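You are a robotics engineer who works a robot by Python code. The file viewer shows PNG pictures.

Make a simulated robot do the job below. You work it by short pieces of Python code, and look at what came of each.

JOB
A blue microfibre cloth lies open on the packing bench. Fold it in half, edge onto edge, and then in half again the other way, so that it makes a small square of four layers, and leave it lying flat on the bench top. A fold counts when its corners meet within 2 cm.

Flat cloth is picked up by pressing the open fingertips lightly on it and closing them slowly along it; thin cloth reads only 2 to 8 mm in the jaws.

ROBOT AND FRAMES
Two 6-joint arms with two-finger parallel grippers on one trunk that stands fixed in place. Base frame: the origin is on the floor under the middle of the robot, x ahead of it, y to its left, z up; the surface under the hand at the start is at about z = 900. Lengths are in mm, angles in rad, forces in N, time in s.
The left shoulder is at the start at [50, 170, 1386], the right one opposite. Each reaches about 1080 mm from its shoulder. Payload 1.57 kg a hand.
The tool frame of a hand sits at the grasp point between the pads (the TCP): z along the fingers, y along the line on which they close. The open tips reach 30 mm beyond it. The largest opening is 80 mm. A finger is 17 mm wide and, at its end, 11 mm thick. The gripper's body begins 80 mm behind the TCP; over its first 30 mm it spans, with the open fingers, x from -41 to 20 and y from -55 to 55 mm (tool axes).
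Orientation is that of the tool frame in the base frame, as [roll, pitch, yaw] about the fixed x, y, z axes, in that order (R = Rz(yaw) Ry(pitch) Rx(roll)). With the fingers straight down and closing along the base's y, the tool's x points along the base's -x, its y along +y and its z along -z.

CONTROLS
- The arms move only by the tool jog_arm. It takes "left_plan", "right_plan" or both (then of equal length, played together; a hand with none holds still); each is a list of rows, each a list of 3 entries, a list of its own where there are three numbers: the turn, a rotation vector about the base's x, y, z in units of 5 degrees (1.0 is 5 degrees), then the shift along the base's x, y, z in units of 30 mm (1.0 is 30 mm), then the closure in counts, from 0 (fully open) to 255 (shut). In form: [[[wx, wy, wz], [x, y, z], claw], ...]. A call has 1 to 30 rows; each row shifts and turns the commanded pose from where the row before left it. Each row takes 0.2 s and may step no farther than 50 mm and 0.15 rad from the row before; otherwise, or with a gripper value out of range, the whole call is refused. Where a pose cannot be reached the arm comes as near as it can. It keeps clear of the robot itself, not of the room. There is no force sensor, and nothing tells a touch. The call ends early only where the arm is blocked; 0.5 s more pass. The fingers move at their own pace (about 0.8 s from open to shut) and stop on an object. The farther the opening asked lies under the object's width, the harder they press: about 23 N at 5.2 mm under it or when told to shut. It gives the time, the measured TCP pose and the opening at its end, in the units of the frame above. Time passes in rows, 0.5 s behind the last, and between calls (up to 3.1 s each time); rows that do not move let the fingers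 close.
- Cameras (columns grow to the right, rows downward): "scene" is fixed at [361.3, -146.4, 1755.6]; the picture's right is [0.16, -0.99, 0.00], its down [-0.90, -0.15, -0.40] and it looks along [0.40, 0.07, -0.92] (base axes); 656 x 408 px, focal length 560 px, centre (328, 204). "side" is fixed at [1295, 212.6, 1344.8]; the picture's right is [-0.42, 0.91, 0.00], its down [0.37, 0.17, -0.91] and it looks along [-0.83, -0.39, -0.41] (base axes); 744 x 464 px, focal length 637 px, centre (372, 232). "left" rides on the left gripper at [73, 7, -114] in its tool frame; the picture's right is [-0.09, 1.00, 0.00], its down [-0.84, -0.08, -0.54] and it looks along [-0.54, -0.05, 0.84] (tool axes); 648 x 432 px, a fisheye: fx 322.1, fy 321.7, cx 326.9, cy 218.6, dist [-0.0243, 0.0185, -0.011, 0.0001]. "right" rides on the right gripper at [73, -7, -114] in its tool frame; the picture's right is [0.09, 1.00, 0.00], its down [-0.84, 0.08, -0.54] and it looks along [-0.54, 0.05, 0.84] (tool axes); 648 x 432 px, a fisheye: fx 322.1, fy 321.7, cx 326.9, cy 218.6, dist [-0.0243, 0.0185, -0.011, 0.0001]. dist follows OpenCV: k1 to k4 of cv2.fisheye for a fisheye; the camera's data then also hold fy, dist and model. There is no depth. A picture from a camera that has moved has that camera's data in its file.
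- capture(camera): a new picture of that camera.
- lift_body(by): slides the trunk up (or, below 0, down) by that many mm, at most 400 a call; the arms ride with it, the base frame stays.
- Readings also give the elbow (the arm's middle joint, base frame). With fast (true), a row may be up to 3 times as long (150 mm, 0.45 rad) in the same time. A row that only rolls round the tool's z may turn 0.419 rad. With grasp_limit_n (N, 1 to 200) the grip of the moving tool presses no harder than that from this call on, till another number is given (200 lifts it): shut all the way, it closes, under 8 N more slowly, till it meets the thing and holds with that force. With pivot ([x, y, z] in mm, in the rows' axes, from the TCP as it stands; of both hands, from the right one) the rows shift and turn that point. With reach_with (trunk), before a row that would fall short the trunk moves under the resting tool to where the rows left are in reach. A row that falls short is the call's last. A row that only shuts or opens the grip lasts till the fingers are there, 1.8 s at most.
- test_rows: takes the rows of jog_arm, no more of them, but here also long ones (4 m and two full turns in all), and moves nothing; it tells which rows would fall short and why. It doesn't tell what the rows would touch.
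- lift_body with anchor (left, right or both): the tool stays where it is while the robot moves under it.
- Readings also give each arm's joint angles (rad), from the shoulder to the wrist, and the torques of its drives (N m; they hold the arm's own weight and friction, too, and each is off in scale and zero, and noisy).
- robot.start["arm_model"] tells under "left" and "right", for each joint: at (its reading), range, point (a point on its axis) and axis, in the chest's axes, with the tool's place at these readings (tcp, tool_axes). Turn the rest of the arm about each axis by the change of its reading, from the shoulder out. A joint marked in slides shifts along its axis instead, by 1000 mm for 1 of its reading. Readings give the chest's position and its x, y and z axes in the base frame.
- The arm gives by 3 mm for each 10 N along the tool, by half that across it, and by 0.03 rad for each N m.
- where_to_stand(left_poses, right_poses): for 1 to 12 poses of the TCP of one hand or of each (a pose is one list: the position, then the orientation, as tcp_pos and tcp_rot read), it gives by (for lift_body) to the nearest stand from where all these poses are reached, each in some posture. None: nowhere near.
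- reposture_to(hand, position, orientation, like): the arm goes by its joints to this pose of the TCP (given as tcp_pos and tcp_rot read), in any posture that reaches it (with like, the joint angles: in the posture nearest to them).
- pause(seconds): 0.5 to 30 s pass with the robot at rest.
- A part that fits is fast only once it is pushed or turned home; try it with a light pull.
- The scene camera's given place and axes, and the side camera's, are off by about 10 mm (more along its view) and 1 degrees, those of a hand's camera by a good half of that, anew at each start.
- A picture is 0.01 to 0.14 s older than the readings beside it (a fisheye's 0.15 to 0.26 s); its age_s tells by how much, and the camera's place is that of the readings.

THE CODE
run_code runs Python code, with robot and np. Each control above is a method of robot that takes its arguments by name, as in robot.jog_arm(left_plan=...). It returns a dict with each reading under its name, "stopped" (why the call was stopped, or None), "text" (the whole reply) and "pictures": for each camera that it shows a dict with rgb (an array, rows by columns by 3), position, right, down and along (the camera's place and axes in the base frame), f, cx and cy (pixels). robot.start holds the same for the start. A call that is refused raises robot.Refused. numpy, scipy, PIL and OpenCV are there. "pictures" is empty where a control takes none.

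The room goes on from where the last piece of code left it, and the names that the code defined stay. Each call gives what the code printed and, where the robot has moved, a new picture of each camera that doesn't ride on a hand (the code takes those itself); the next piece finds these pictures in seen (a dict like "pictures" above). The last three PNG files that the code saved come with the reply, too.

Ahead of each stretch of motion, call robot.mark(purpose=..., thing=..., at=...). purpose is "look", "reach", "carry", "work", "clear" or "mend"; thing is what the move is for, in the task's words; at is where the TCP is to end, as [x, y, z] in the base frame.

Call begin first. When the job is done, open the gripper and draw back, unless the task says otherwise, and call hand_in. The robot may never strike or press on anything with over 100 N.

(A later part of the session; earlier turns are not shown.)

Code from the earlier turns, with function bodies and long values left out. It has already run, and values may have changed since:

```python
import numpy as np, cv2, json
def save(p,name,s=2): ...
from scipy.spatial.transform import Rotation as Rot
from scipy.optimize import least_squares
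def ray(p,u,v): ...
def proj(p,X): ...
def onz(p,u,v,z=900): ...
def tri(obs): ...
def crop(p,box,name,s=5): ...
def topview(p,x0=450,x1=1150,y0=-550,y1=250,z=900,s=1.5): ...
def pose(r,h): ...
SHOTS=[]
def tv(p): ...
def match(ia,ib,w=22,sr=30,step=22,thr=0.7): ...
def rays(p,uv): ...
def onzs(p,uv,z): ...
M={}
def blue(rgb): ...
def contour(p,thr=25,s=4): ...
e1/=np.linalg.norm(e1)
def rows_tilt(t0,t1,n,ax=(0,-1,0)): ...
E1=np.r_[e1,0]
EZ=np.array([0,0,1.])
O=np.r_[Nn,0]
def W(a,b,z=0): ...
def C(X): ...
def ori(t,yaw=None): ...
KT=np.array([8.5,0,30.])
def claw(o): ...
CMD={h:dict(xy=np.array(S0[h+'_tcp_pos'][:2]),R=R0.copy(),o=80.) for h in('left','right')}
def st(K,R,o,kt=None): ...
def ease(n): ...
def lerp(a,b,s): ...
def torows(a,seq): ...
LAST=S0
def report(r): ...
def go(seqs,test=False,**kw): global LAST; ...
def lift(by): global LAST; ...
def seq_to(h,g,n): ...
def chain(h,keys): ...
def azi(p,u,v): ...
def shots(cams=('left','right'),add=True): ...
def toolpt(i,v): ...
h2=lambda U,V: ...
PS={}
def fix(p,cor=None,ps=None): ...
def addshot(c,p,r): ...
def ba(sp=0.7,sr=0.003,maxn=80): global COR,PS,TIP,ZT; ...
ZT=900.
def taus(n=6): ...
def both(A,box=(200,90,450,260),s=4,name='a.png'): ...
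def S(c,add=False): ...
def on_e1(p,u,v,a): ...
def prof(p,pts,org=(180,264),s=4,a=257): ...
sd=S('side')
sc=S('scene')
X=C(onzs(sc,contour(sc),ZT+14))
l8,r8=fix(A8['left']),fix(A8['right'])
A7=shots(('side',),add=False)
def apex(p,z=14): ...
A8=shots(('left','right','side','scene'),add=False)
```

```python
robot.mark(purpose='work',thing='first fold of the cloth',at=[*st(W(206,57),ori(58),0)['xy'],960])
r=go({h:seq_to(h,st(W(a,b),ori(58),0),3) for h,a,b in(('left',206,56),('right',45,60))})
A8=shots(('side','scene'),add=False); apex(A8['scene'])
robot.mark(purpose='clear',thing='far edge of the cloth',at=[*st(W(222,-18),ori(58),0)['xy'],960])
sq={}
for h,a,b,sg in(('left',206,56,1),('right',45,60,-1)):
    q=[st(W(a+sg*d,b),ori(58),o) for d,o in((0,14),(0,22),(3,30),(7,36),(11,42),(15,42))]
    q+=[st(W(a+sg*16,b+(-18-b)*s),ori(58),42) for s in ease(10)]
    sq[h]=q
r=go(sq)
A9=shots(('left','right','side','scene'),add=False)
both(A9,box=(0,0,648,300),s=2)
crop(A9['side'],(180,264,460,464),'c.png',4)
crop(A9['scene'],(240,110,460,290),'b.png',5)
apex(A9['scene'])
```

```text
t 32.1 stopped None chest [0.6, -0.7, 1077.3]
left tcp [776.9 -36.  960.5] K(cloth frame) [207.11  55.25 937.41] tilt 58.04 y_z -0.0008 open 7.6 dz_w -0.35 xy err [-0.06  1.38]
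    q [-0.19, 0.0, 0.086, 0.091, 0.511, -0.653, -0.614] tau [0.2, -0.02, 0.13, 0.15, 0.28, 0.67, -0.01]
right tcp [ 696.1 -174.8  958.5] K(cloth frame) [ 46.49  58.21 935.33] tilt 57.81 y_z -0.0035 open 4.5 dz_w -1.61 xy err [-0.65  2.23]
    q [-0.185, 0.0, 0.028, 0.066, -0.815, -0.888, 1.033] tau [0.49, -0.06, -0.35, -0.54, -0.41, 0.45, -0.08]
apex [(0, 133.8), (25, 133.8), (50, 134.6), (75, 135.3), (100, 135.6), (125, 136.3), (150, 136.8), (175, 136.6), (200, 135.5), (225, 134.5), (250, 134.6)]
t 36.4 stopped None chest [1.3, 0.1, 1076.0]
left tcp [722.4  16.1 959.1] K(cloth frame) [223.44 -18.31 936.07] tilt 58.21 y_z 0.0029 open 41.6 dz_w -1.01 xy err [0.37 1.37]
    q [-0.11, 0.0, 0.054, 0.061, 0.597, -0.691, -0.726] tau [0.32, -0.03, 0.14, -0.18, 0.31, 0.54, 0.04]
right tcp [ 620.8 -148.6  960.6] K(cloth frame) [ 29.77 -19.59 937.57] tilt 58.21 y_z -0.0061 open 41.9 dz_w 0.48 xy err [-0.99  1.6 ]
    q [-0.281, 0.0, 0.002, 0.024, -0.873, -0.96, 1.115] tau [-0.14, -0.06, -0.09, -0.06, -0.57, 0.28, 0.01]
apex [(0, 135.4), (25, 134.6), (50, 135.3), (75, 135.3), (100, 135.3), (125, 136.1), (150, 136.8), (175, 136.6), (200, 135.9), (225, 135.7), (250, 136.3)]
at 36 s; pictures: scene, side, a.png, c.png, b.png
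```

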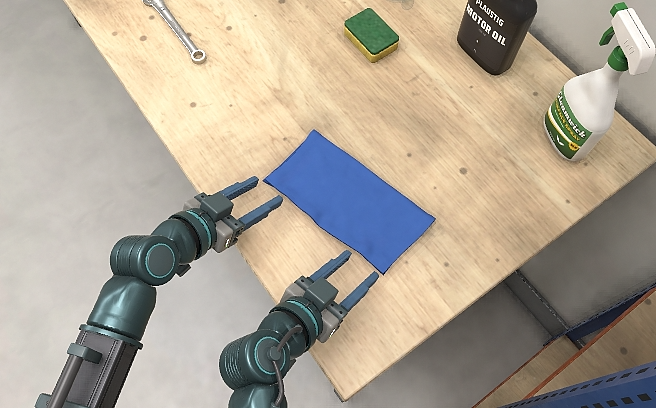

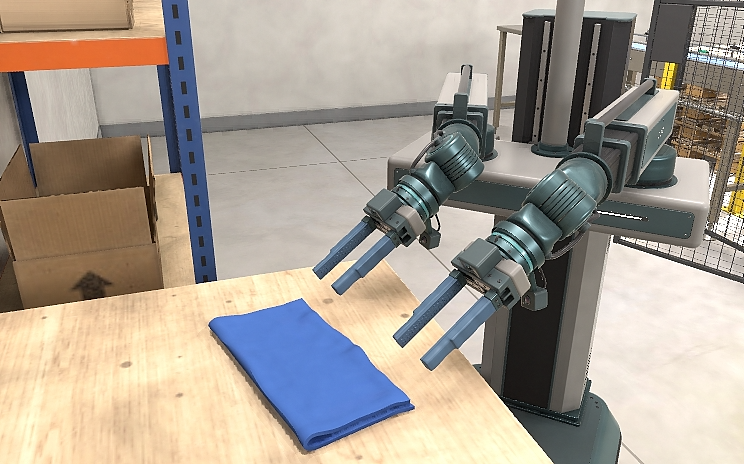

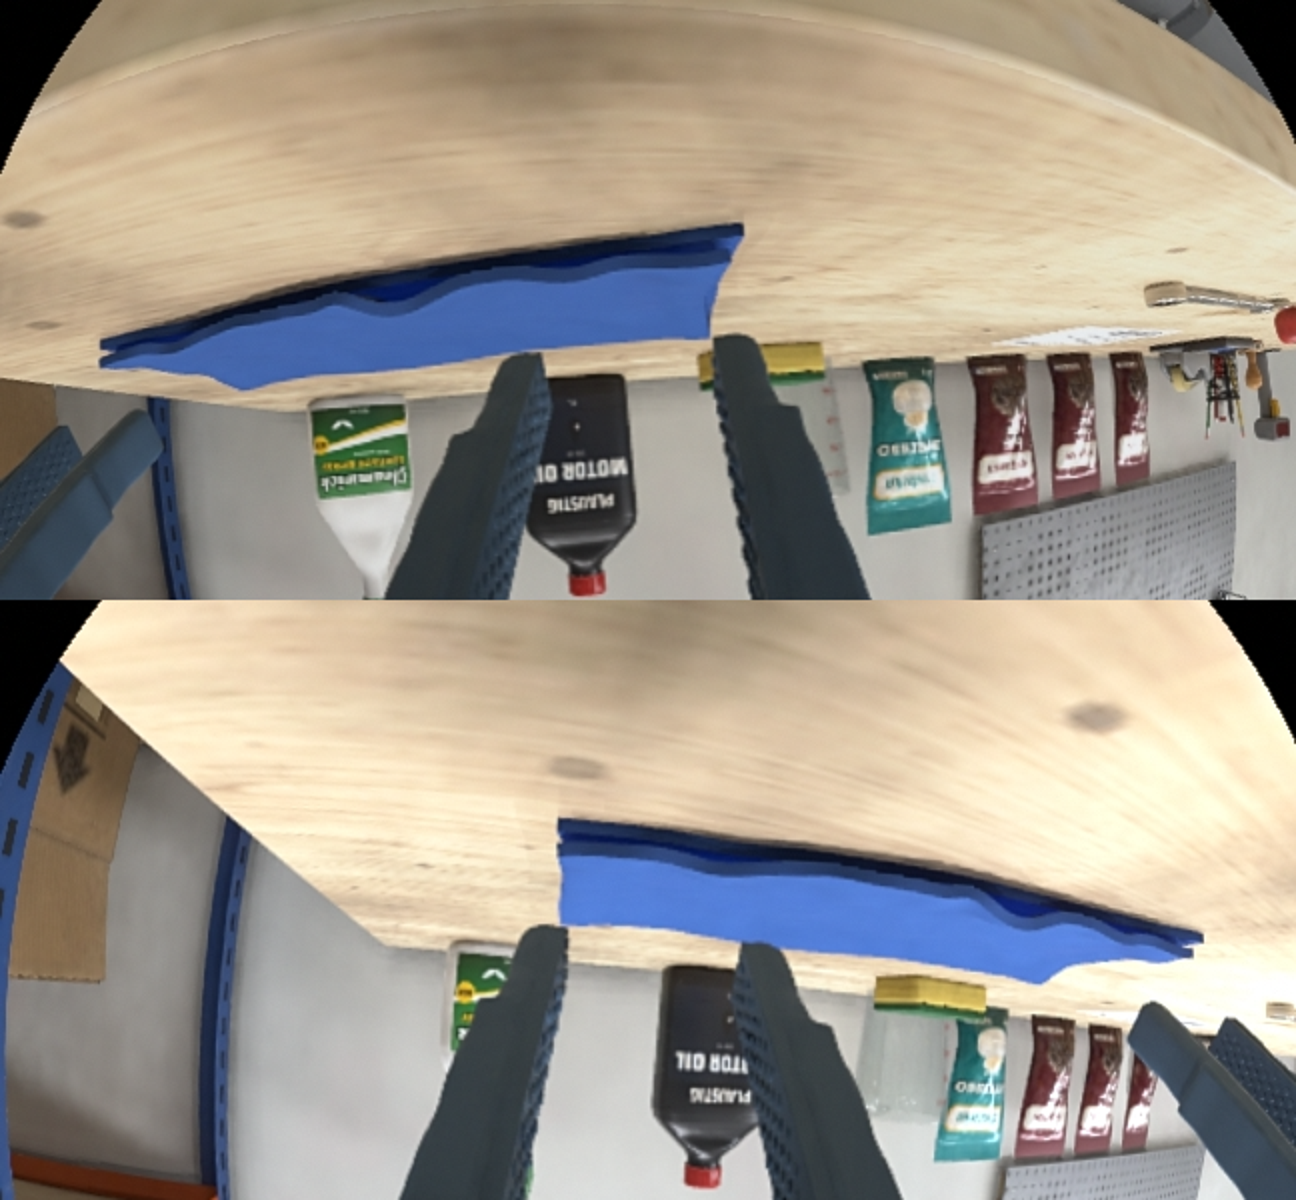

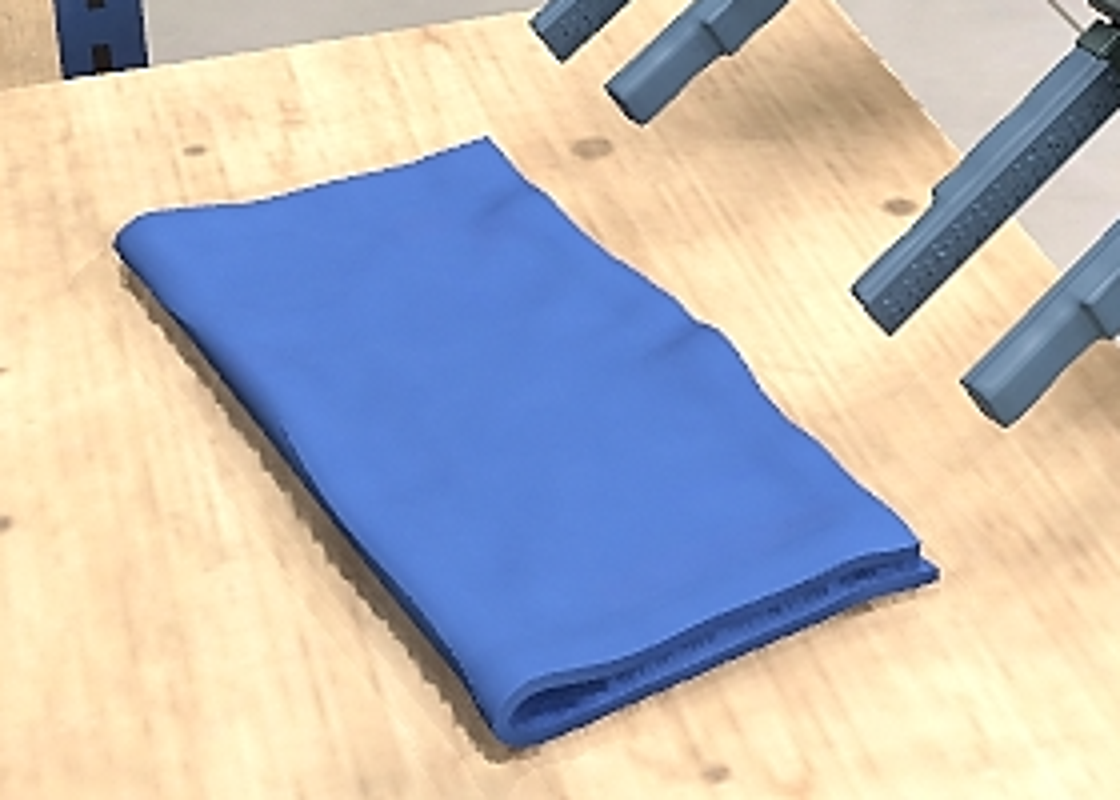

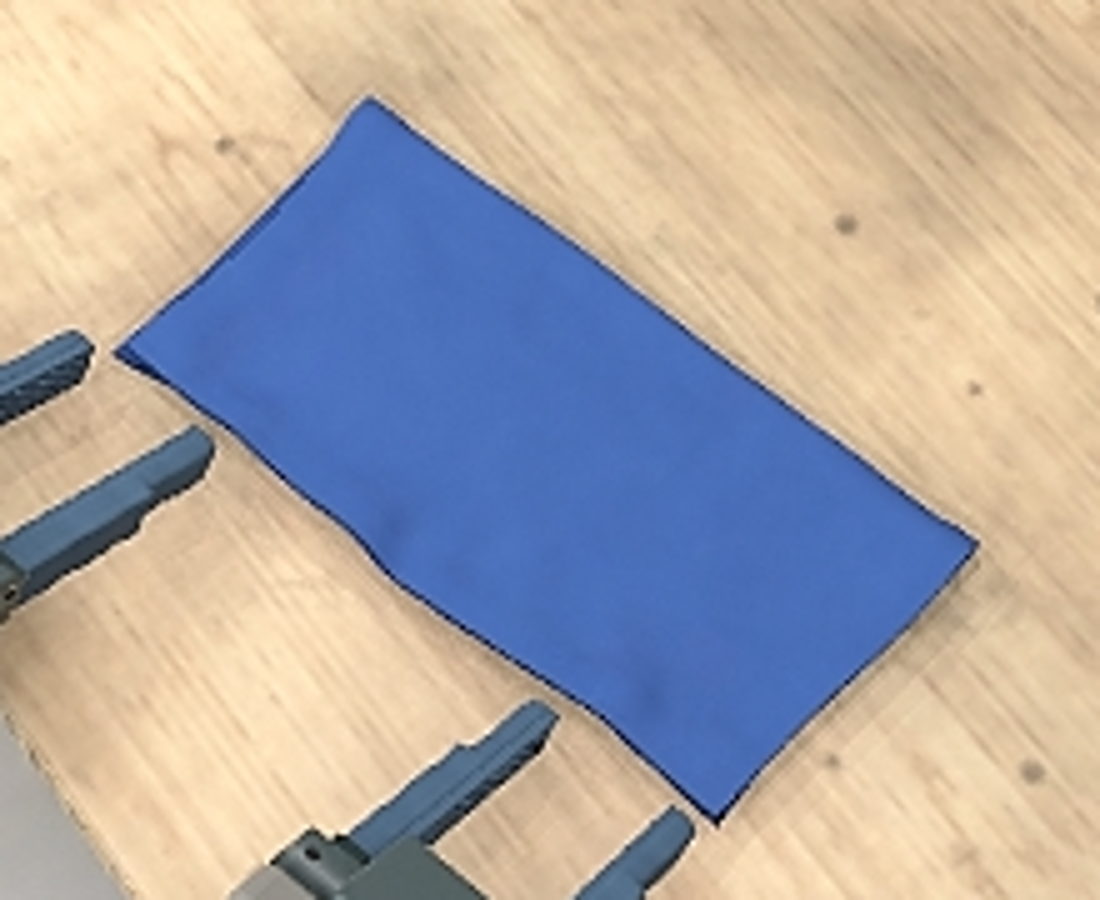

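```python
sd=fix(A9['side']);sc=fix(A9['scene']);l9=fix(A9['left']);r9=fix(A9['right'])
def cp(U,V,org=(180,264),s=4): return (org[0]+(U+.5)/s-.5,org[1]+(V+.5)/s-.5)
def T3(obs):
    X,e=tri(obs);X=C(X);X[2]-=ZT;return X,e
print('L',T3([(sd,*cp(939,569)),(l9,*h2(744,236)),(r9,*h2(1203,342))]))
print('F',T3([(sd,*cp(920,541)),(l9,*h2(733,262)),(r9,*h2(1193,357))]))
print('N',T3([(l9,*h2(100,349)),(r9,*h2(557,229))]))
print('R',T3([(sd,*cp(488,136)),(l9,*h2(99,366)),(r9,*h2(559,254))]))
for nm,pts,z in(('bottom edge, lower rim',[(939,580),(880,597),(800,628),(720,662),(600,715)],0),('top edge, upper rim',[(920,541),(860,555),(790,584),(720,612),(650,645)],11)):
    print(nm,[C(onz(sd,*cp(*q),ZT+z))[:2].round(1).tolist() for q in pts])
X=C(onzs(sc,contour(sc),ZT+10))
print([(b,X[abs(X[:,1]-b)<2,0].min().round(1),X[abs(X[:,1]-b)<2,0].max().round(1)) for b in range(12,135,12)])
def cross(a,b):
    (o1,d1),(o2,d2)=a,b;t=np.linalg.solve(np.c_[d1,-d2],o2-o1);return o1+d1*t[0]
r3=fix(SHOTS[3])
for u in(187,212): print('post',cross(azi(sd,u,230),azi(sc,620,385)),cross(azi(sd,u,230),azi(sc,620,403)))
print('post r9',cross(azi(sd,200,230),azi(r9,12,30)))
crop(A9['scene'],(480,280,656,408),'b.png',5)
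crop(A9['right'],(240,90,440,190),'a.png',7)
crop(A9['left'],(240,90,440,190),'c.png',7)
```

```text
L (array([260.1 ,   7.17,   6.52]), [1.1, 1.5, 0.6])
F (array([255.82,  10.12,  13.66]), [0.6, 1.2, 0.8])
N (array([-1.12,  8.04,  6.56]), [0.6, 0.6])
R (array([ 0.39,  6.97, 13.96]), [0.8, 0.8, 0.0])
bottom edge, lower rim [[258.9, 5.5], [255.9, 22.8], [254.5, 47.5], [254.2, 72.0], [254.3, 107.5]]
top edge, upper rim [[253.9, 8.6], [250.0, 25.4], [249.7, 47.6], [249.0, 68.8], [250.0, 90.3]]
[(12, np.float64(-0.9), np.float64(256.7)), (24, np.float64(-1.0), np.float64(255.4)), (36, np.float64(-1.3), np.float64(254.7)), (48, np.float64(-2.0), np.float64(253.7)), (60, np.float64(-3.1), np.float64(253.7)), (72, np.float64(-5.0), np.float64(253.7)), (84, np.float64(-6.2), np.float64(253.7)), (96, np.float64(-7.3), np.float64(253.6)), (108, np.float64(-8.1), np.float64(253.9)), (120, np.float64(-8.4), np.float64(255.9)), (132, np.float64(-8.4), np.float64(257.3))]
post [ 514.23 -513.04] [ 497.4  -528.77]
post [ 497.98 -471.34] [ 482.83 -484.43]
post r9 [ 486.41 -508.69]
at 36 s; pictures: b.png, a.png, c.png
```

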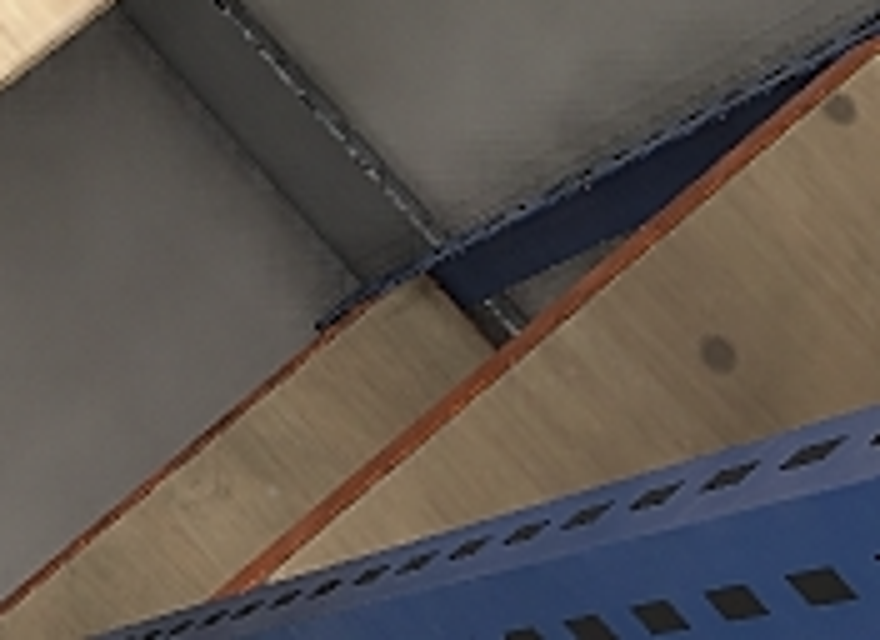

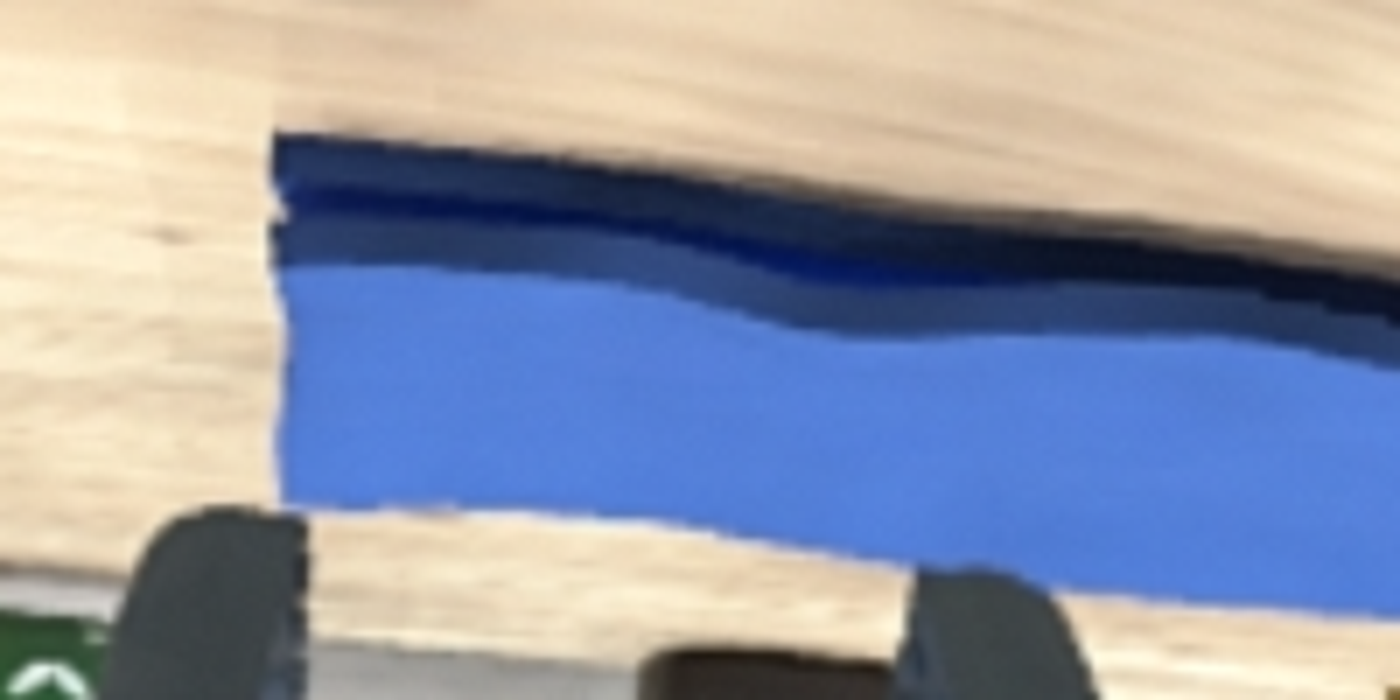

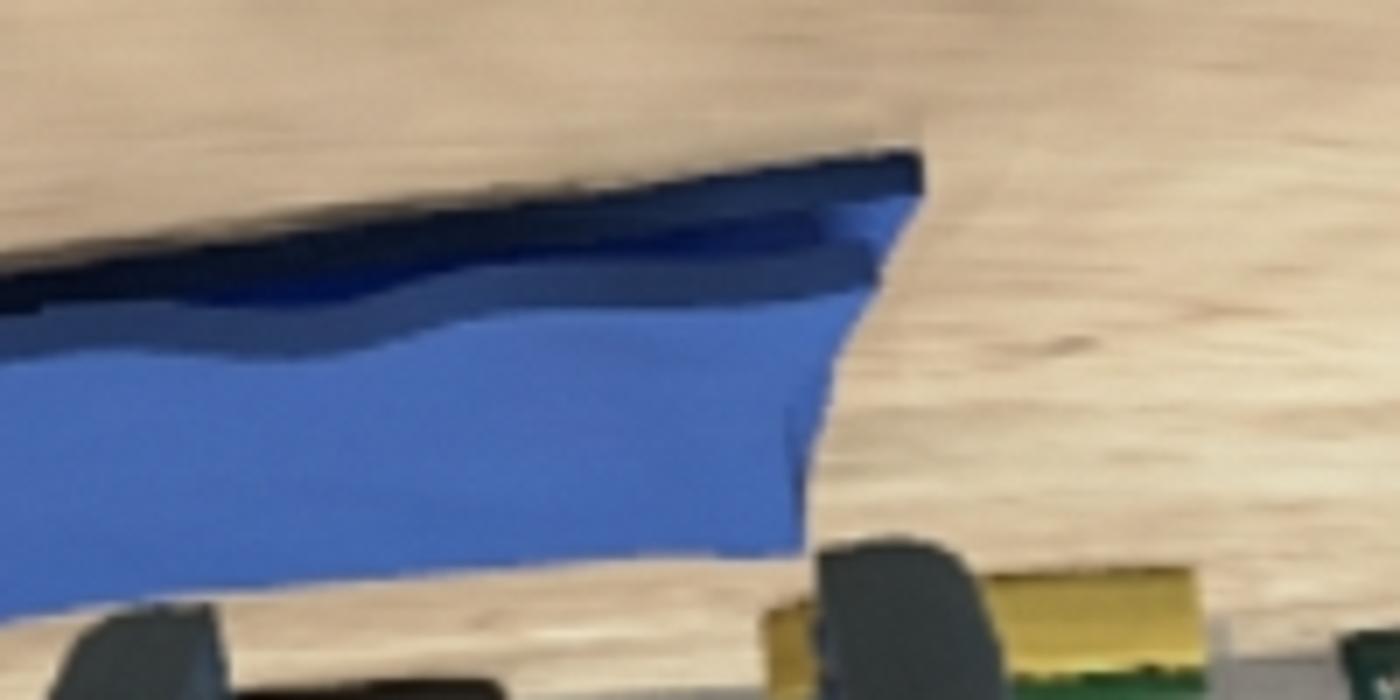

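```python
print(len(SHOTS))
for c in('left','right'): addshot(c,A9[c],LAST)
for pr in [(6,8),(7,9),(0,8),(0,9),(4,8),(5,9),(0,10),(0,11),(3,11),(2,10)]:
    M[pr]=match(*pr,sr=8,thr=0.72,w=14,step=12)
print({k:len(v) for k,v in M.items()})
ba(sp=1.0,sr=0.002)
for i in (6,7,8,9,10,11):
    s=SHOTS[i];e=PS.get(i,np.zeros(6))
    print(i,'K above table',(s['tcp']+e[:3]+Rot.from_rotvec(e[3:]).as_matrix()@s['R']@KT)[2]-ZT)
l9,r9=fix(SHOTS[10]),fix(SHOTS[11]);sd=fix(A9['side'])
print('L top',T3([(sd,*cp(939,569)),(l9,*cp(925,192,(240,90),7))]),'L low',T3([(sd,*cp(939,580)),(l9,*cp(920,150,(240,90),7))]))
print('F top',T3([(sd,*cp(920,541)),(l9,*cp(880,287,(240,90),7))]))
print('R top',T3([(sd,*cp(488,136)),(r9,*cp(278,266,(240,90),7))]))
```

```text
10
{(0, 1): 246, (0, 2): 502, (0, 3): 391, (1, 3): 236, (1, 2): 195, (2, 3): 305, (0, 4): 235, (0, 5): 284, (0, 6): 189, (0, 7): 112, (2, 4): 237, (3, 5): 180, (4, 6): 158, (5, 7): 124, (4, 5): 260, (3, 7): 131, (2, 6): 156, (6, 8): 345, (7, 9): 277, (0, 8): 315, (0, 9): 184, (4, 8): 251, (5, 9): 208, (0, 10): 100, (0, 11): 186, (3, 11): 178, (2, 10): 85}
ZT 899.09 +- 0.81 tip [ 8.5   0.88 30.04] [0.15, 0.23, 0.23, 0.17, 0.21, 0.28, 0.17, 0.16, 0.14, 0.26, 0.27, 0.19, 0.2, 0.28, 0.15, 0.3, 0.24, 0.28, 0.32, 0.29, 0.39, 0.41, 0.36, 0.25, 0.29, 0.4, 0.28, 1.55]
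scene [  7.26 -10.78   4.89] [0.47, 0.35, 0.39]
side [ 5.74 -2.37 -1.86] [0.23, -0.45, -0.49]
left [ 3.88  0.53 -2.37] [0.06, 0.58, 0.3]
right [-1.08  0.25 -0.34] [-0.72, 0.62, 0.12]
2 left [ 0.61  0.6  -0.81] [-0.05  1.24  0.39]
3 right [ 0.8  -0.08 -0.39] [1.01 0.99 0.93]
4 left [-0.59 -1.03 -1.81] [ 0.02 -0.43 -1.72]
5 right [ 0.51  0.38 -0.89] [-0.3  -0.62  0.19]
6 left [-0.27  0.25  3.03] [0.83 0.68 0.69]
7 right [-0.66 -0.09  1.89] [-0.05 -0.17 -0.02]
8 left [-0.71  0.43 -0.1 ] [ 0.78 -1.09  0.93]
9 right [-1.17  0.36 -0.1 ] [ 0.3  -1.27 -0.98]
10 left [ 0.37 -0.2  -0.76] [-1.42 -0.66 -0.41]
11 right [ 0.92 -0.62 -0.14] [-0.45 -0.09  0.02]
6 K above table 39.66593406643278
7 K above table 38.301705543697494
8 K above table 3.149945529922661
9 K above table 3.0553702855494294
10 K above table 36.25372453420266
11 K above table 38.35472790401241
L top (array([259.02,   5.55,   4.75]), [0.2, 0.2]) L low (array([259.02,   5.4 ,   1.03]), [0.2, 0.2])
F top (array([254.52,   8.64,  12.13]), [0.0, 0.0])
R top (array([ 0.98,  6.67, 13.13]), [0.1, 0.1])
at 36 s; pictures: none, as the robot has not moved
```

```python
TT=np.array([0,0,30.])
def ori2(a):
    ax=np.cross(-EZ,E1)
    return Rot.from_rotvec(ax*np.radians(a)).as_matrix()@ori(0)
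print(C(O+ori2(30)[:,2]),C(O+ori2(-8.5)[:,1]),C(O+ori2(-8.5)[:,0]))
def st2(a,b,t,o): return st(W(a,b),ori2(t),o,TT)
B2=60;AL=-8.5
GR=st2(230,B2,AL,58); GL=st(W(340,-90),ori(58),80)
n=16
sqR=[lerp(CMD['right'],GR,s) for s in ease(n)]
sqL=[lerp(CMD['left'],GL,s) for s in np.r_[ease(10),np.ones(n-10)]]
for q in sqR: q['o']=58
for q in sqL: q['o']=42
go({'left':sqL,'right':sqR},test=True)
R_=chain('right',[(GR,12),(st2(120,B2,40,0),10),(st2(48,B2,55,0),4),(st2(-10,B2,55,40),3)])
L_=[lerp(CMD['left'],GL,s) for s in np.r_[ease(7),np.ones(len(R_)-7)]]
go({'left':L_,'right':R_},test=True)
post=np.array([498,-475])
for q in (st2(48,B2,50,0),st2(-10,B2,50,0),st2(48,B2,55,0),st2(-10,B2,55,0)):
    w=q['xy']-220*q['R'][:2,2];sh=np.array([50,-170]);d=(w-sh)/np.linalg.norm(w-sh)
    print(w,np.linalg.norm(w-post).round(),np.cross(np.r_[d,0],np.r_[post-sh,0])[2].round())
```

```text
[ 0.5   0.   -0.87] [ 0.99 -0.   -0.15] [-0. -1.  0.]
TEST: every row is in reach
TEST: every row is in reach
[ 616.74 -349.  ] 173.0 -156.0
[ 586.61 -398.56] 117.0 -105.0
[ 609.84 -360.34] 160.0 -145.0
[ 579.72 -409.91] 104.0 -93.0
at 36 s; pictures: scene, side
```

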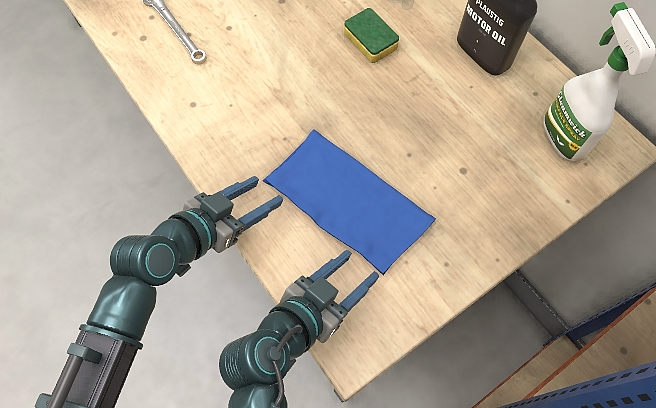

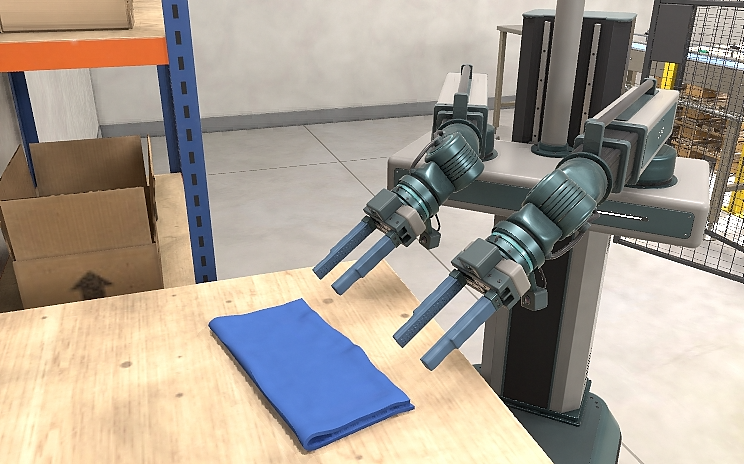

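```python
robot.mark(purpose='reach',thing='left short edge of the folded cloth',at=[*GR['xy'],934])
r=lift(106)
r=go({'left':sqL,'right':sqR})
def rep2(r):
    p,R=pose(r,'right');o=r['right_opening']
    for nm,v in(('T',[0,0,30]),('outer pad edge',[0,o/2,30]),('inner pad edge',[0,-o/2,30])):
        X=C(p+R@np.array(v,float));X[2]-=ZT;print(nm,X)
rep2(r)
B1=shots(('right','left'))
save(B1['right'],'right.png');crop(seen['side'],(180,264,460,464),'c.png',4)
```

```text
t 38.2 stopped None chest [2.1, 0.3, 1183.0]
left tcp [ 723.2   16.8 1066.3] K(cloth frame) [ 224.44  -18.03 1043.23] tilt 58.10 y_z 0.0035 open 41.6 dz_w -0.44 xy err [1.17 2.07]
    q [-0.11, 0.0, 0.054, 0.061, 0.597, -0.691, -0.728] tau [0.06, -0.06, -0.28, -0.32, 0.47, 0.67, -0.05]
right tcp [ 621.4 -149.  1066.5] K(cloth frame) [  29.92  -18.91 1043.43] tilt 58.10 y_z 0.0019 open 41.9 dz_w -0.24 xy err [-0.39  1.2 ]
    q [-0.278, 0.0, 0.003, 0.023, -0.867, -0.955, 1.117] tau [-0.33, -0.05, -0.26, -0.32, -0.61, 0.36, 0.04]
t 42.2 stopped None chest [2.6, 0.7, 1183.2]
left tcp [ 722.1  155.6 1065.3] K(cloth frame) [ 342.4   -91.09 1042.21] tilt 58.04 y_z 0.0014 open 41.6 dz_w -1.45 xy err [0.31 2.64]
    q [0.161, 0.0, 0.056, 0.063, 0.806, -0.867, -1.019] tau [-0.13, -0.04, -0.08, -0.06, 0.57, 0.42, 0.0]
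right tcp [811.4 -27.  964.4] K(cloth frame) [228.27  50.56 934.75] tilt 8.57 y_z -0.1490 open 57.7 dz_w -1.26 xy err [-1.63 -0.97]
    q [-0.216, 0.0, 0.188, 0.208, -0.106, -1.672, 0.756] tau [-0.12, -0.05, -0.24, -0.33, -0.11, -0.08, 0.01]
T [228.28  59.06  35.65]
outer pad edge [256.81  59.    31.35]
inner pad edge [199.76  59.11  39.95]
at 42 s; pictures: scene, side, right.png, c.png
```

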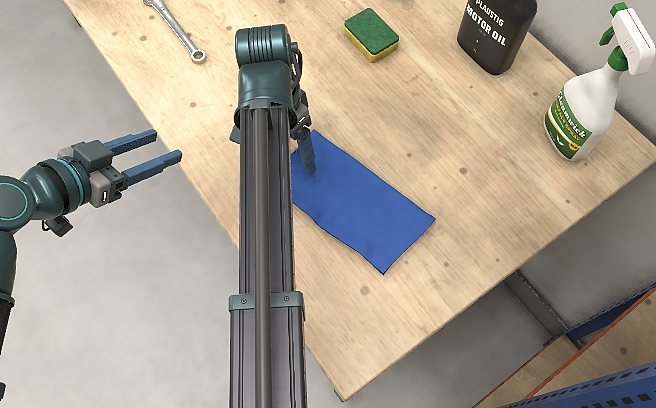

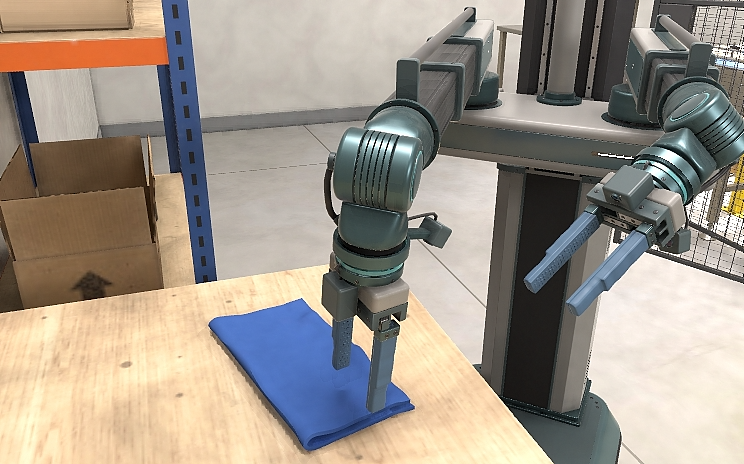

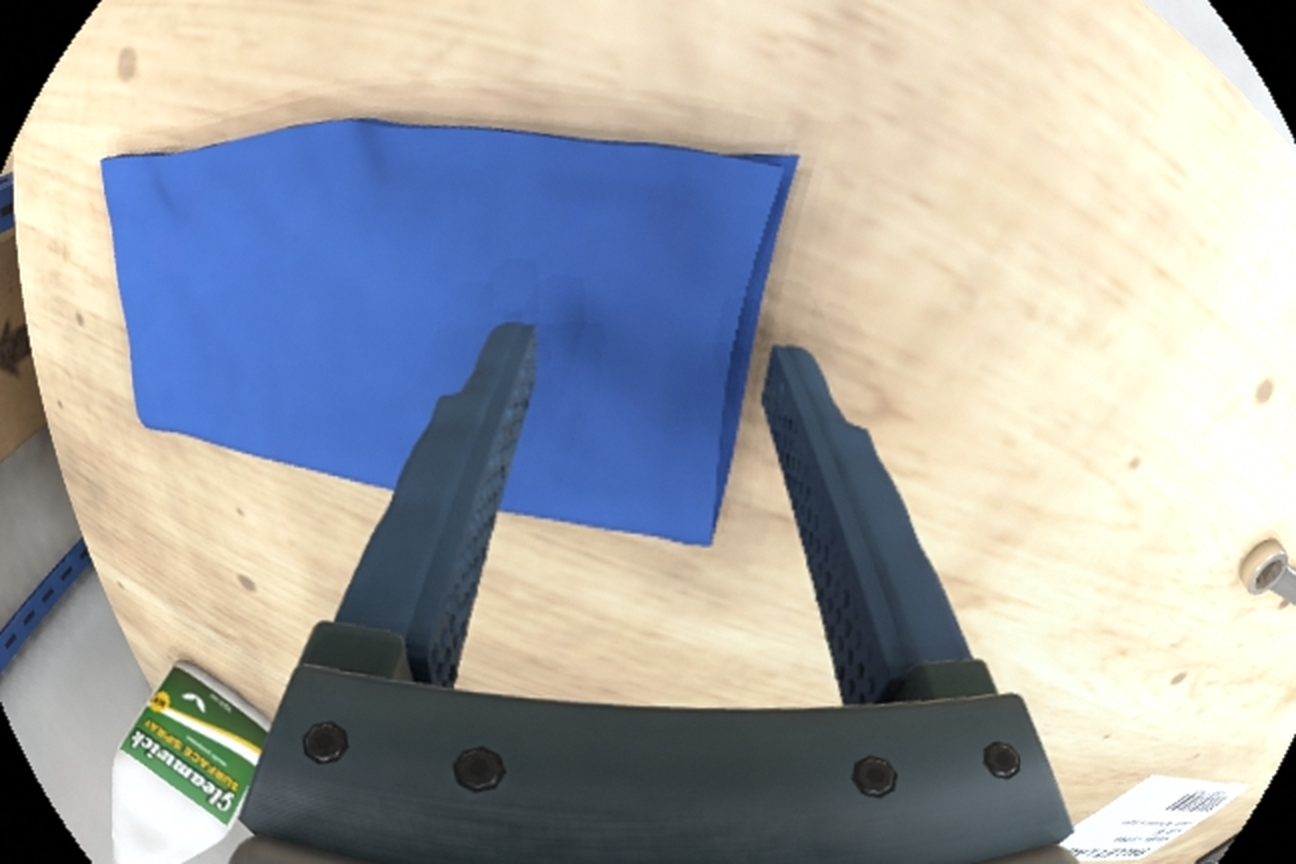

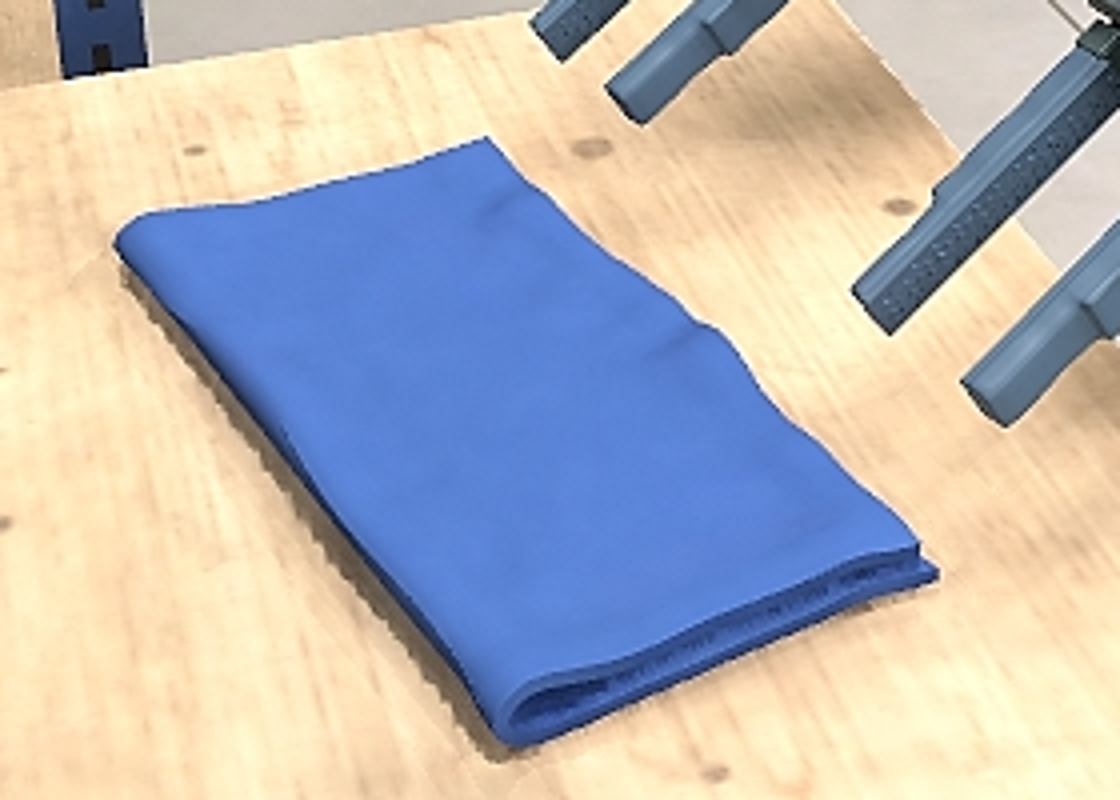

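```python
def refine(p,refs=(0,3,5)):
    i=p['id'];ms=[(j,match(j,i,sr=7,thr=0.72,w=14,step=14)) for j in refs];ms=[(j,m) for j,m in ms if len(m)]
    tg=np.vstack([onzs(fix(SHOTS[j]),m[:,:2],ZT) for j,m in ms]);uv=np.vstack([m[:,2:] for j,m in ms])
    def f(e): return np.r_[((onzs(fix(p,None,{i:e}),uv,ZT)-tg)[:,:2]/0.5).ravel(),e/np.array([1]*3+[.002]*3)]
    s=least_squares(f,np.zeros(6),loss='soft_l1',x_scale=[1]*3+[.002]*3);PS[i]=s.x
    print('refine',len(uv),s.x[:3],s.x[3:]*1000,np.median(abs(s.fun)).round(2));return s.x
def tpt(p,v):
    e=PS.get(p.get('id'),np.zeros(6));X=C(p['tcp']+e[:3]+Rot.from_rotvec(e[3:]).as_matrix()@p['R']@np.array(v,float));X[2]-=ZT;return X
p=B1['right'];refine(p)
for v in([8.5,29.7,30],[-8.5,29.7,30],[0,-29.7,30]): print(v,tpt(p,v))
X=C(onzs(fix(p),contour(p),ZT+4.5))
print([(b,X[(abs(X[:,1]-b)<1)&(X[:,0]>200),0].max().round(1)) for b in range(12,80,8)])
```

```text
refine 517 [ 0.86 -0.83 -0.28] [0.62 0.75 0.67] 0.3
[8.5, 29.7, 30] [257.37  51.62  30.97]
[-8.5, 29.7, 30] [257.41  68.62  30.92]
[0, -29.7, 30] [198.65  60.28  39.79]
[(12, np.float64(258.5)), (20, np.float64(257.4)), (28, np.float64(256.7)), (36, np.float64(256.3)), (44, np.float64(255.7)), (52, np.float64(255.5)), (60, np.float64(255.4)), (68, np.float64(255.3)), (76, np.float64(255.4))]
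at 42 s; pictures: none, as the robot has not moved
```

```python
GR=st2(234,B2,AL,58)
robot.mark(purpose='reach',thing='left short edge of the folded cloth',at=[*GR['xy'],933])
r=go({'right':seq_to('right',GR,2)})
r=lift(-31.5);rep2(r)
B2s=shots(('right',));B2s.update(shots(('side','left'),add=False))
p=B2s['right'];refine(p)
for v in([8.5,29.7,30],[-8.5,29.7,30],[0,-29.7,30]): print(v,tpt(p,v))
crop(p,(220,70,460,280),'a.png',5);crop(B2s['side'],(280,340,440,464),'c.png',7)
```

```text
t 43.0 stopped None chest [2.6, 0.7, 1183.2]
left tcp [ 722.   155.6 1065.4] K(cloth frame) [ 342.35  -91.17 1042.31] tilt 58.04 y_z 0.0014 open 41.6 dz_w -1.35 xy err [0.21 2.64]
    q [0.161, 0.0, 0.056, 0.063, 0.806, -0.867, -1.019] tau [0.03, -0.07, -0.12, -0.09, 0.56, 0.41, 0.0]
right tcp [814.8 -22.6 964. ] K(cloth frame) [233.8   51.18 934.35] tilt 8.57 y_z -0.1490 open 57.7 dz_w -1.66 xy err [-0.31  0.01]
    q [-0.222, 0.0, 0.188, 0.209, -0.106, -1.672, 0.759] tau [-0.08, -0.06, -0.33, -0.16, -0.08, -0.09, -0.01]
t 44.1 stopped the arm was blocked; the commanded pose is now the measured one chest [1.8, -0.4, 1153.9]
left tcp [ 721.7  156.3 1037. ] K(cloth frame) [ 342.88  -91.75 1013.95] tilt 58.16 y_z 0.0030 open 41.6 dz_w -0.83 xy err [-0.09  3.34]
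    q [0.161, 0.0, 0.056, 0.063, 0.808, -0.866, -1.019] tau [-0.24, -0.08, 0.22, 0.2, 0.48, 0.36, 0.05]
right tcp [814.3 -20.6 935.4] K(cloth frame) [235.4   49.74 905.72] tilt 8.28 y_z -0.1441 open 57.4 dz_w -0.80 xy err [-0.81  2.01]
    q [-0.222, 0.0, 0.19, 0.209, -0.105, -1.67, 0.761] tau [-0.37, -0.05, -0.64, -1.02, 0.11, -0.14, -0.02]
T [235.41  58.24   6.62]
outer pad edge [263.81  58.19   2.49]
inner pad edge [207.01  58.29  10.76]
refine 421 [ 0.01 -1.14  0.45] [-1.23  2.35 -0.41] 0.26
[8.5, 29.7, 30] [263.74  50.25   2.75]
[-8.5, 29.7, 30] [263.76  67.25   2.71]
[0, -29.7, 30] [204.99  58.84  11.43]
at 44 s; pictures: scene, side, a.png, c.png
```

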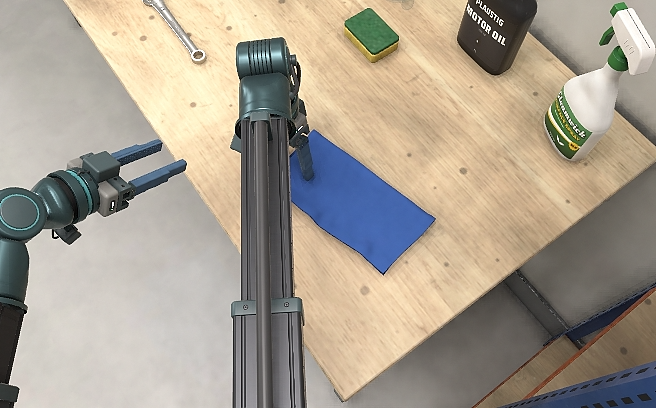

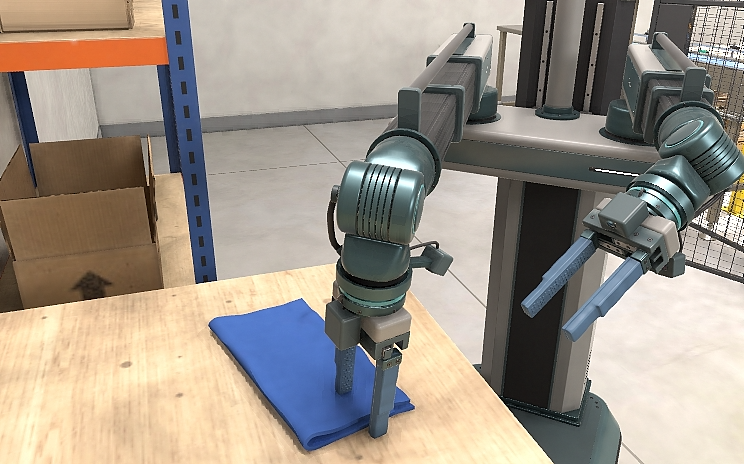

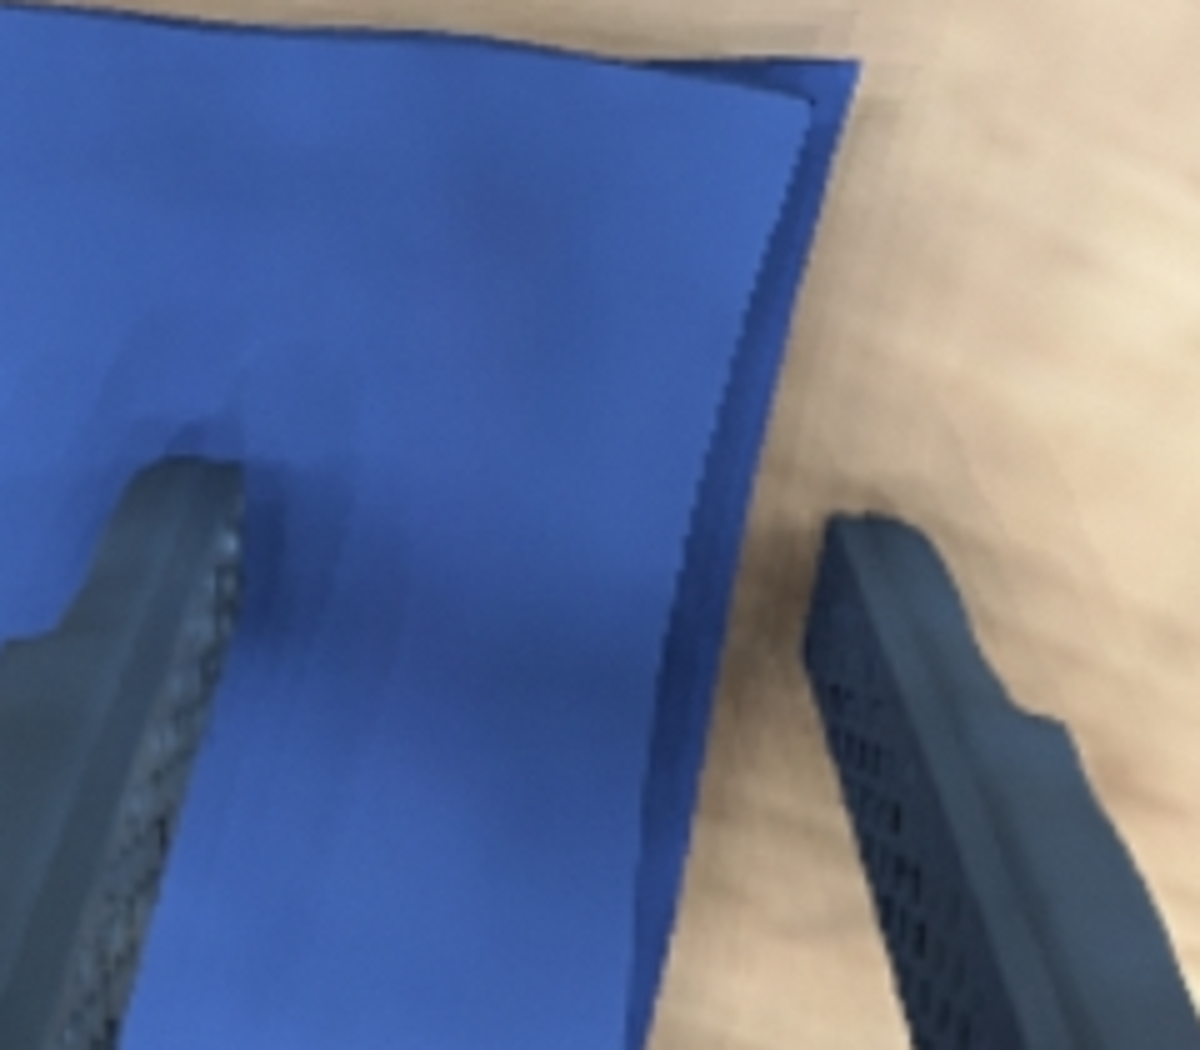

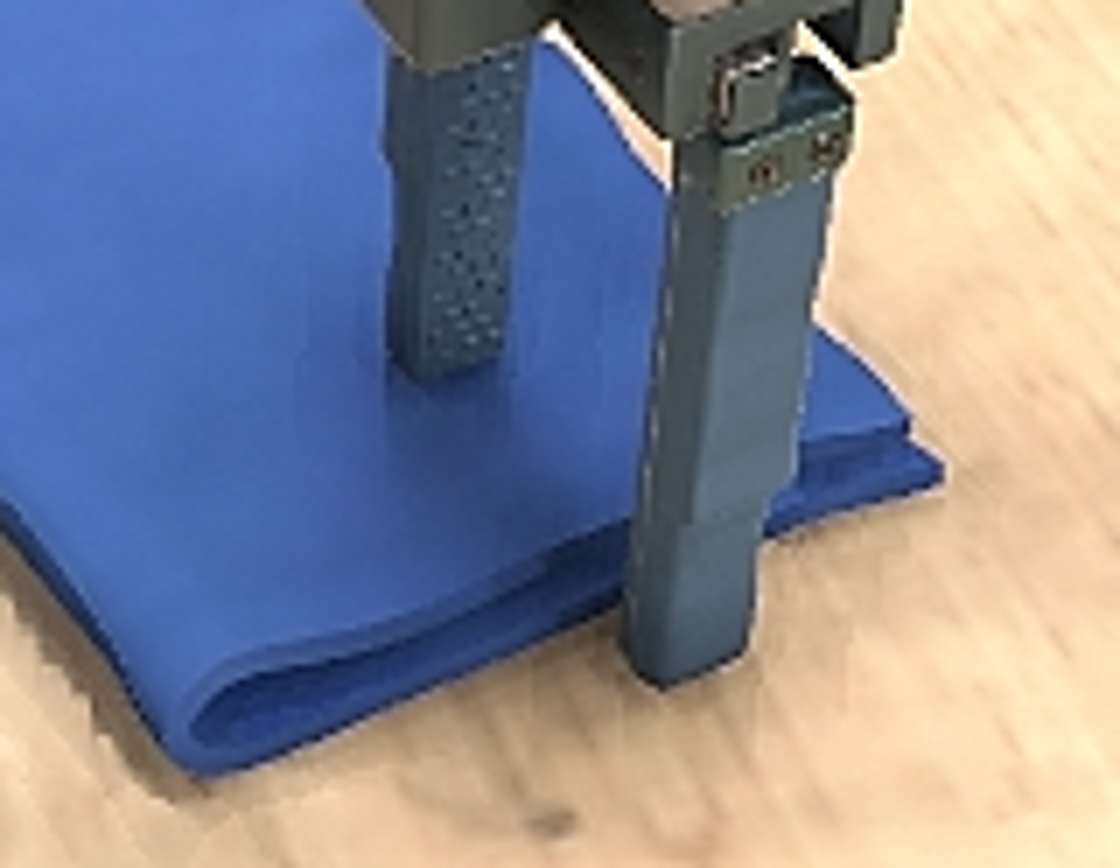

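```python
r=lift(-1.5);rep2(r);print(r['text'])
B3=shots(('right',));p=B3['right'];refine(p)
for v in([8.5,29.7,30],[-8.5,29.7,30],[0,-29.7,30]): print(v,tpt(p,v))
```

```text
t 44.7 stopped None chest [-0.9, -0.5, 1153.1]
left tcp [ 721.9  155.4 1037.1] K(cloth frame) [ 342.11  -91.02 1014.14] tilt 58.38 y_z 0.0019 open 41.6 dz_w -0.67 xy err [0.11 2.44]
    q [0.157, 0.0, 0.056, 0.063, 0.806, -0.864, -1.018] tau [0.18, -0.03, 0.14, 0.29, 0.67, 0.48, -0.05]
right tcp [813.8 -21.7 934.3] K(cloth frame) [234.56  49.94 904.55] tilt 7.60 y_z -0.1322 open 56.7 dz_w -0.73 xy err [-1.31  0.91]
    q [-0.218, 0.0, 0.19, 0.209, -0.098, -1.662, 0.759] tau [-0.92, -0.06, -0.51, -0.96, 0.28, -0.28, -0.08]
T [234.57  58.44   5.47]
outer pad edge [262.67  58.43   1.73]
inner pad edge [206.46  58.45   9.22]
t: 44.7
left_tcp_pos: [721.9, 155.4, 1037.1]
left_tcp_rot: [3.138, 1.019, 2.589]
left_opening: 41.6
left_joint angles: [0.157, 0.0, 0.056, 0.063, 0.806, -0.864, -1.018]
left_joint torques: [0.18, -0.03, 0.14, 0.29, 0.67, 0.48, -0.05]
left_elbow: [464.3, 235.2, 1152.6]
right_tcp_pos: [813.8, -21.7, 934.3]
right_tcp_rot: [-3.009, 0.001, 2.596]
right_opening: 56.7
right_joint angles: [-0.218, 0.0, 0.19, 0.209, -0.098, -1.662, 0.759]
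right_joint torques: [-0.92, -0.06, -0.51, -0.96, 0.28, -0.28, -0.08]
right_elbow: [730.5, -20.0, 1152.3]
trunk travel left (down, up): [-658.0, 312.0]
chest position: [-0.9, -0.5, 1153.1]
chest axes: [[1.0, 0.0, 0.0004], [0.0, 1.0, -0.0002], [-0.0004, 0.0002, 1.0]]
refine 211 [ 0.45 -1.91 -0.06] [-5.57  6.64 -0.05] 0.26
[8.5, 29.7, 30] [262.32  51.21   1.29]
[-8.5, 29.7, 30] [262.33  68.21   1.26]
[0, -29.7, 30] [203.52  59.75   9.62]
at 45 s; pictures: scene, side
```

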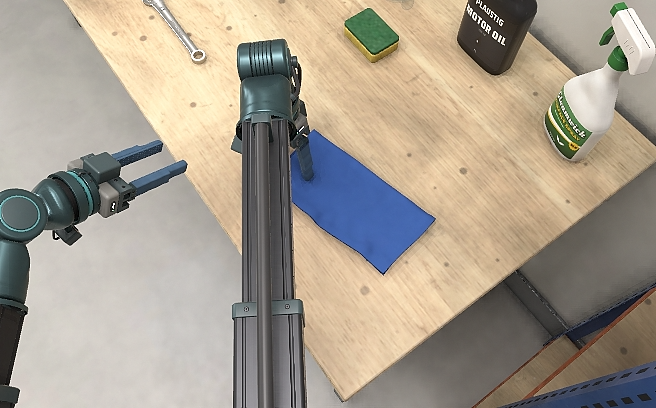

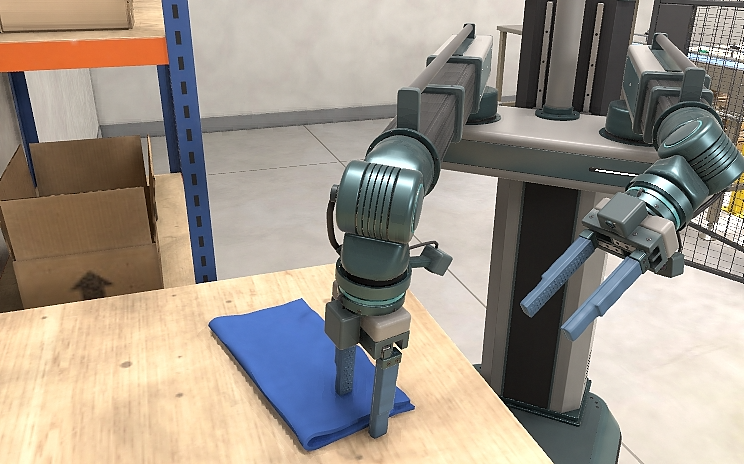

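```python
CMD['right']=dict(xy=np.array([814.2,-21.2]),R=ori2(-8.1),o=57)
a=CMD['right']
robot.mark(purpose='work',thing='pinch both layers of the short edge',at=[*(a['xy']-22*e1),934])
os_=[53,49,45,41,37,33,29,25,21,17,13,9,0,0,0]
r=go({'right':[dict(xy=a['xy']-e1*min(22,(57-o)/2),R=a['R'],o=o) for o in os_]});rep2(r)
B4=shots(('right','side','left'),add=False)
crop(B4['right'],(220,50,460,280),'a.png',5);crop(B4['side'],(280,340,440,464),'c.png',7)
```

```text
t 47.8 stopped None chest [1.0, 1.6, 1151.6]
left tcp [ 722.8  156.  1036.1] K(cloth frame) [ 343.16  -90.65 1013.05] tilt 58.16 y_z 0.0019 open 41.6 dz_w 0.58 xy err [1.01 3.04]
    q [0.159, 0.0, 0.056, 0.063, 0.806, -0.866, -1.018] tau [0.15, -0.03, -0.11, 0.04, 0.56, 0.42, 0.0]
right tcp [802.9 -39.  935.5] K(cloth frame) [213.56  49.71 905.81] tilt 8.63 y_z -0.1500 open 9.3 dz_w 1.41 xy err [0.13 1.  ]
    q [-0.204, 0.0, 0.183, 0.202, -0.112, -1.669, 0.742] tau [0.42, -0.05, -0.63, -1.18, 0.06, -0.07, 0.01]
T [213.59  58.21   6.75]
outer pad edge [218.18  58.2    6.05]
inner pad edge [208.99  58.22   7.45]
at 48 s; pictures: scene, side, a.png, c.png
```

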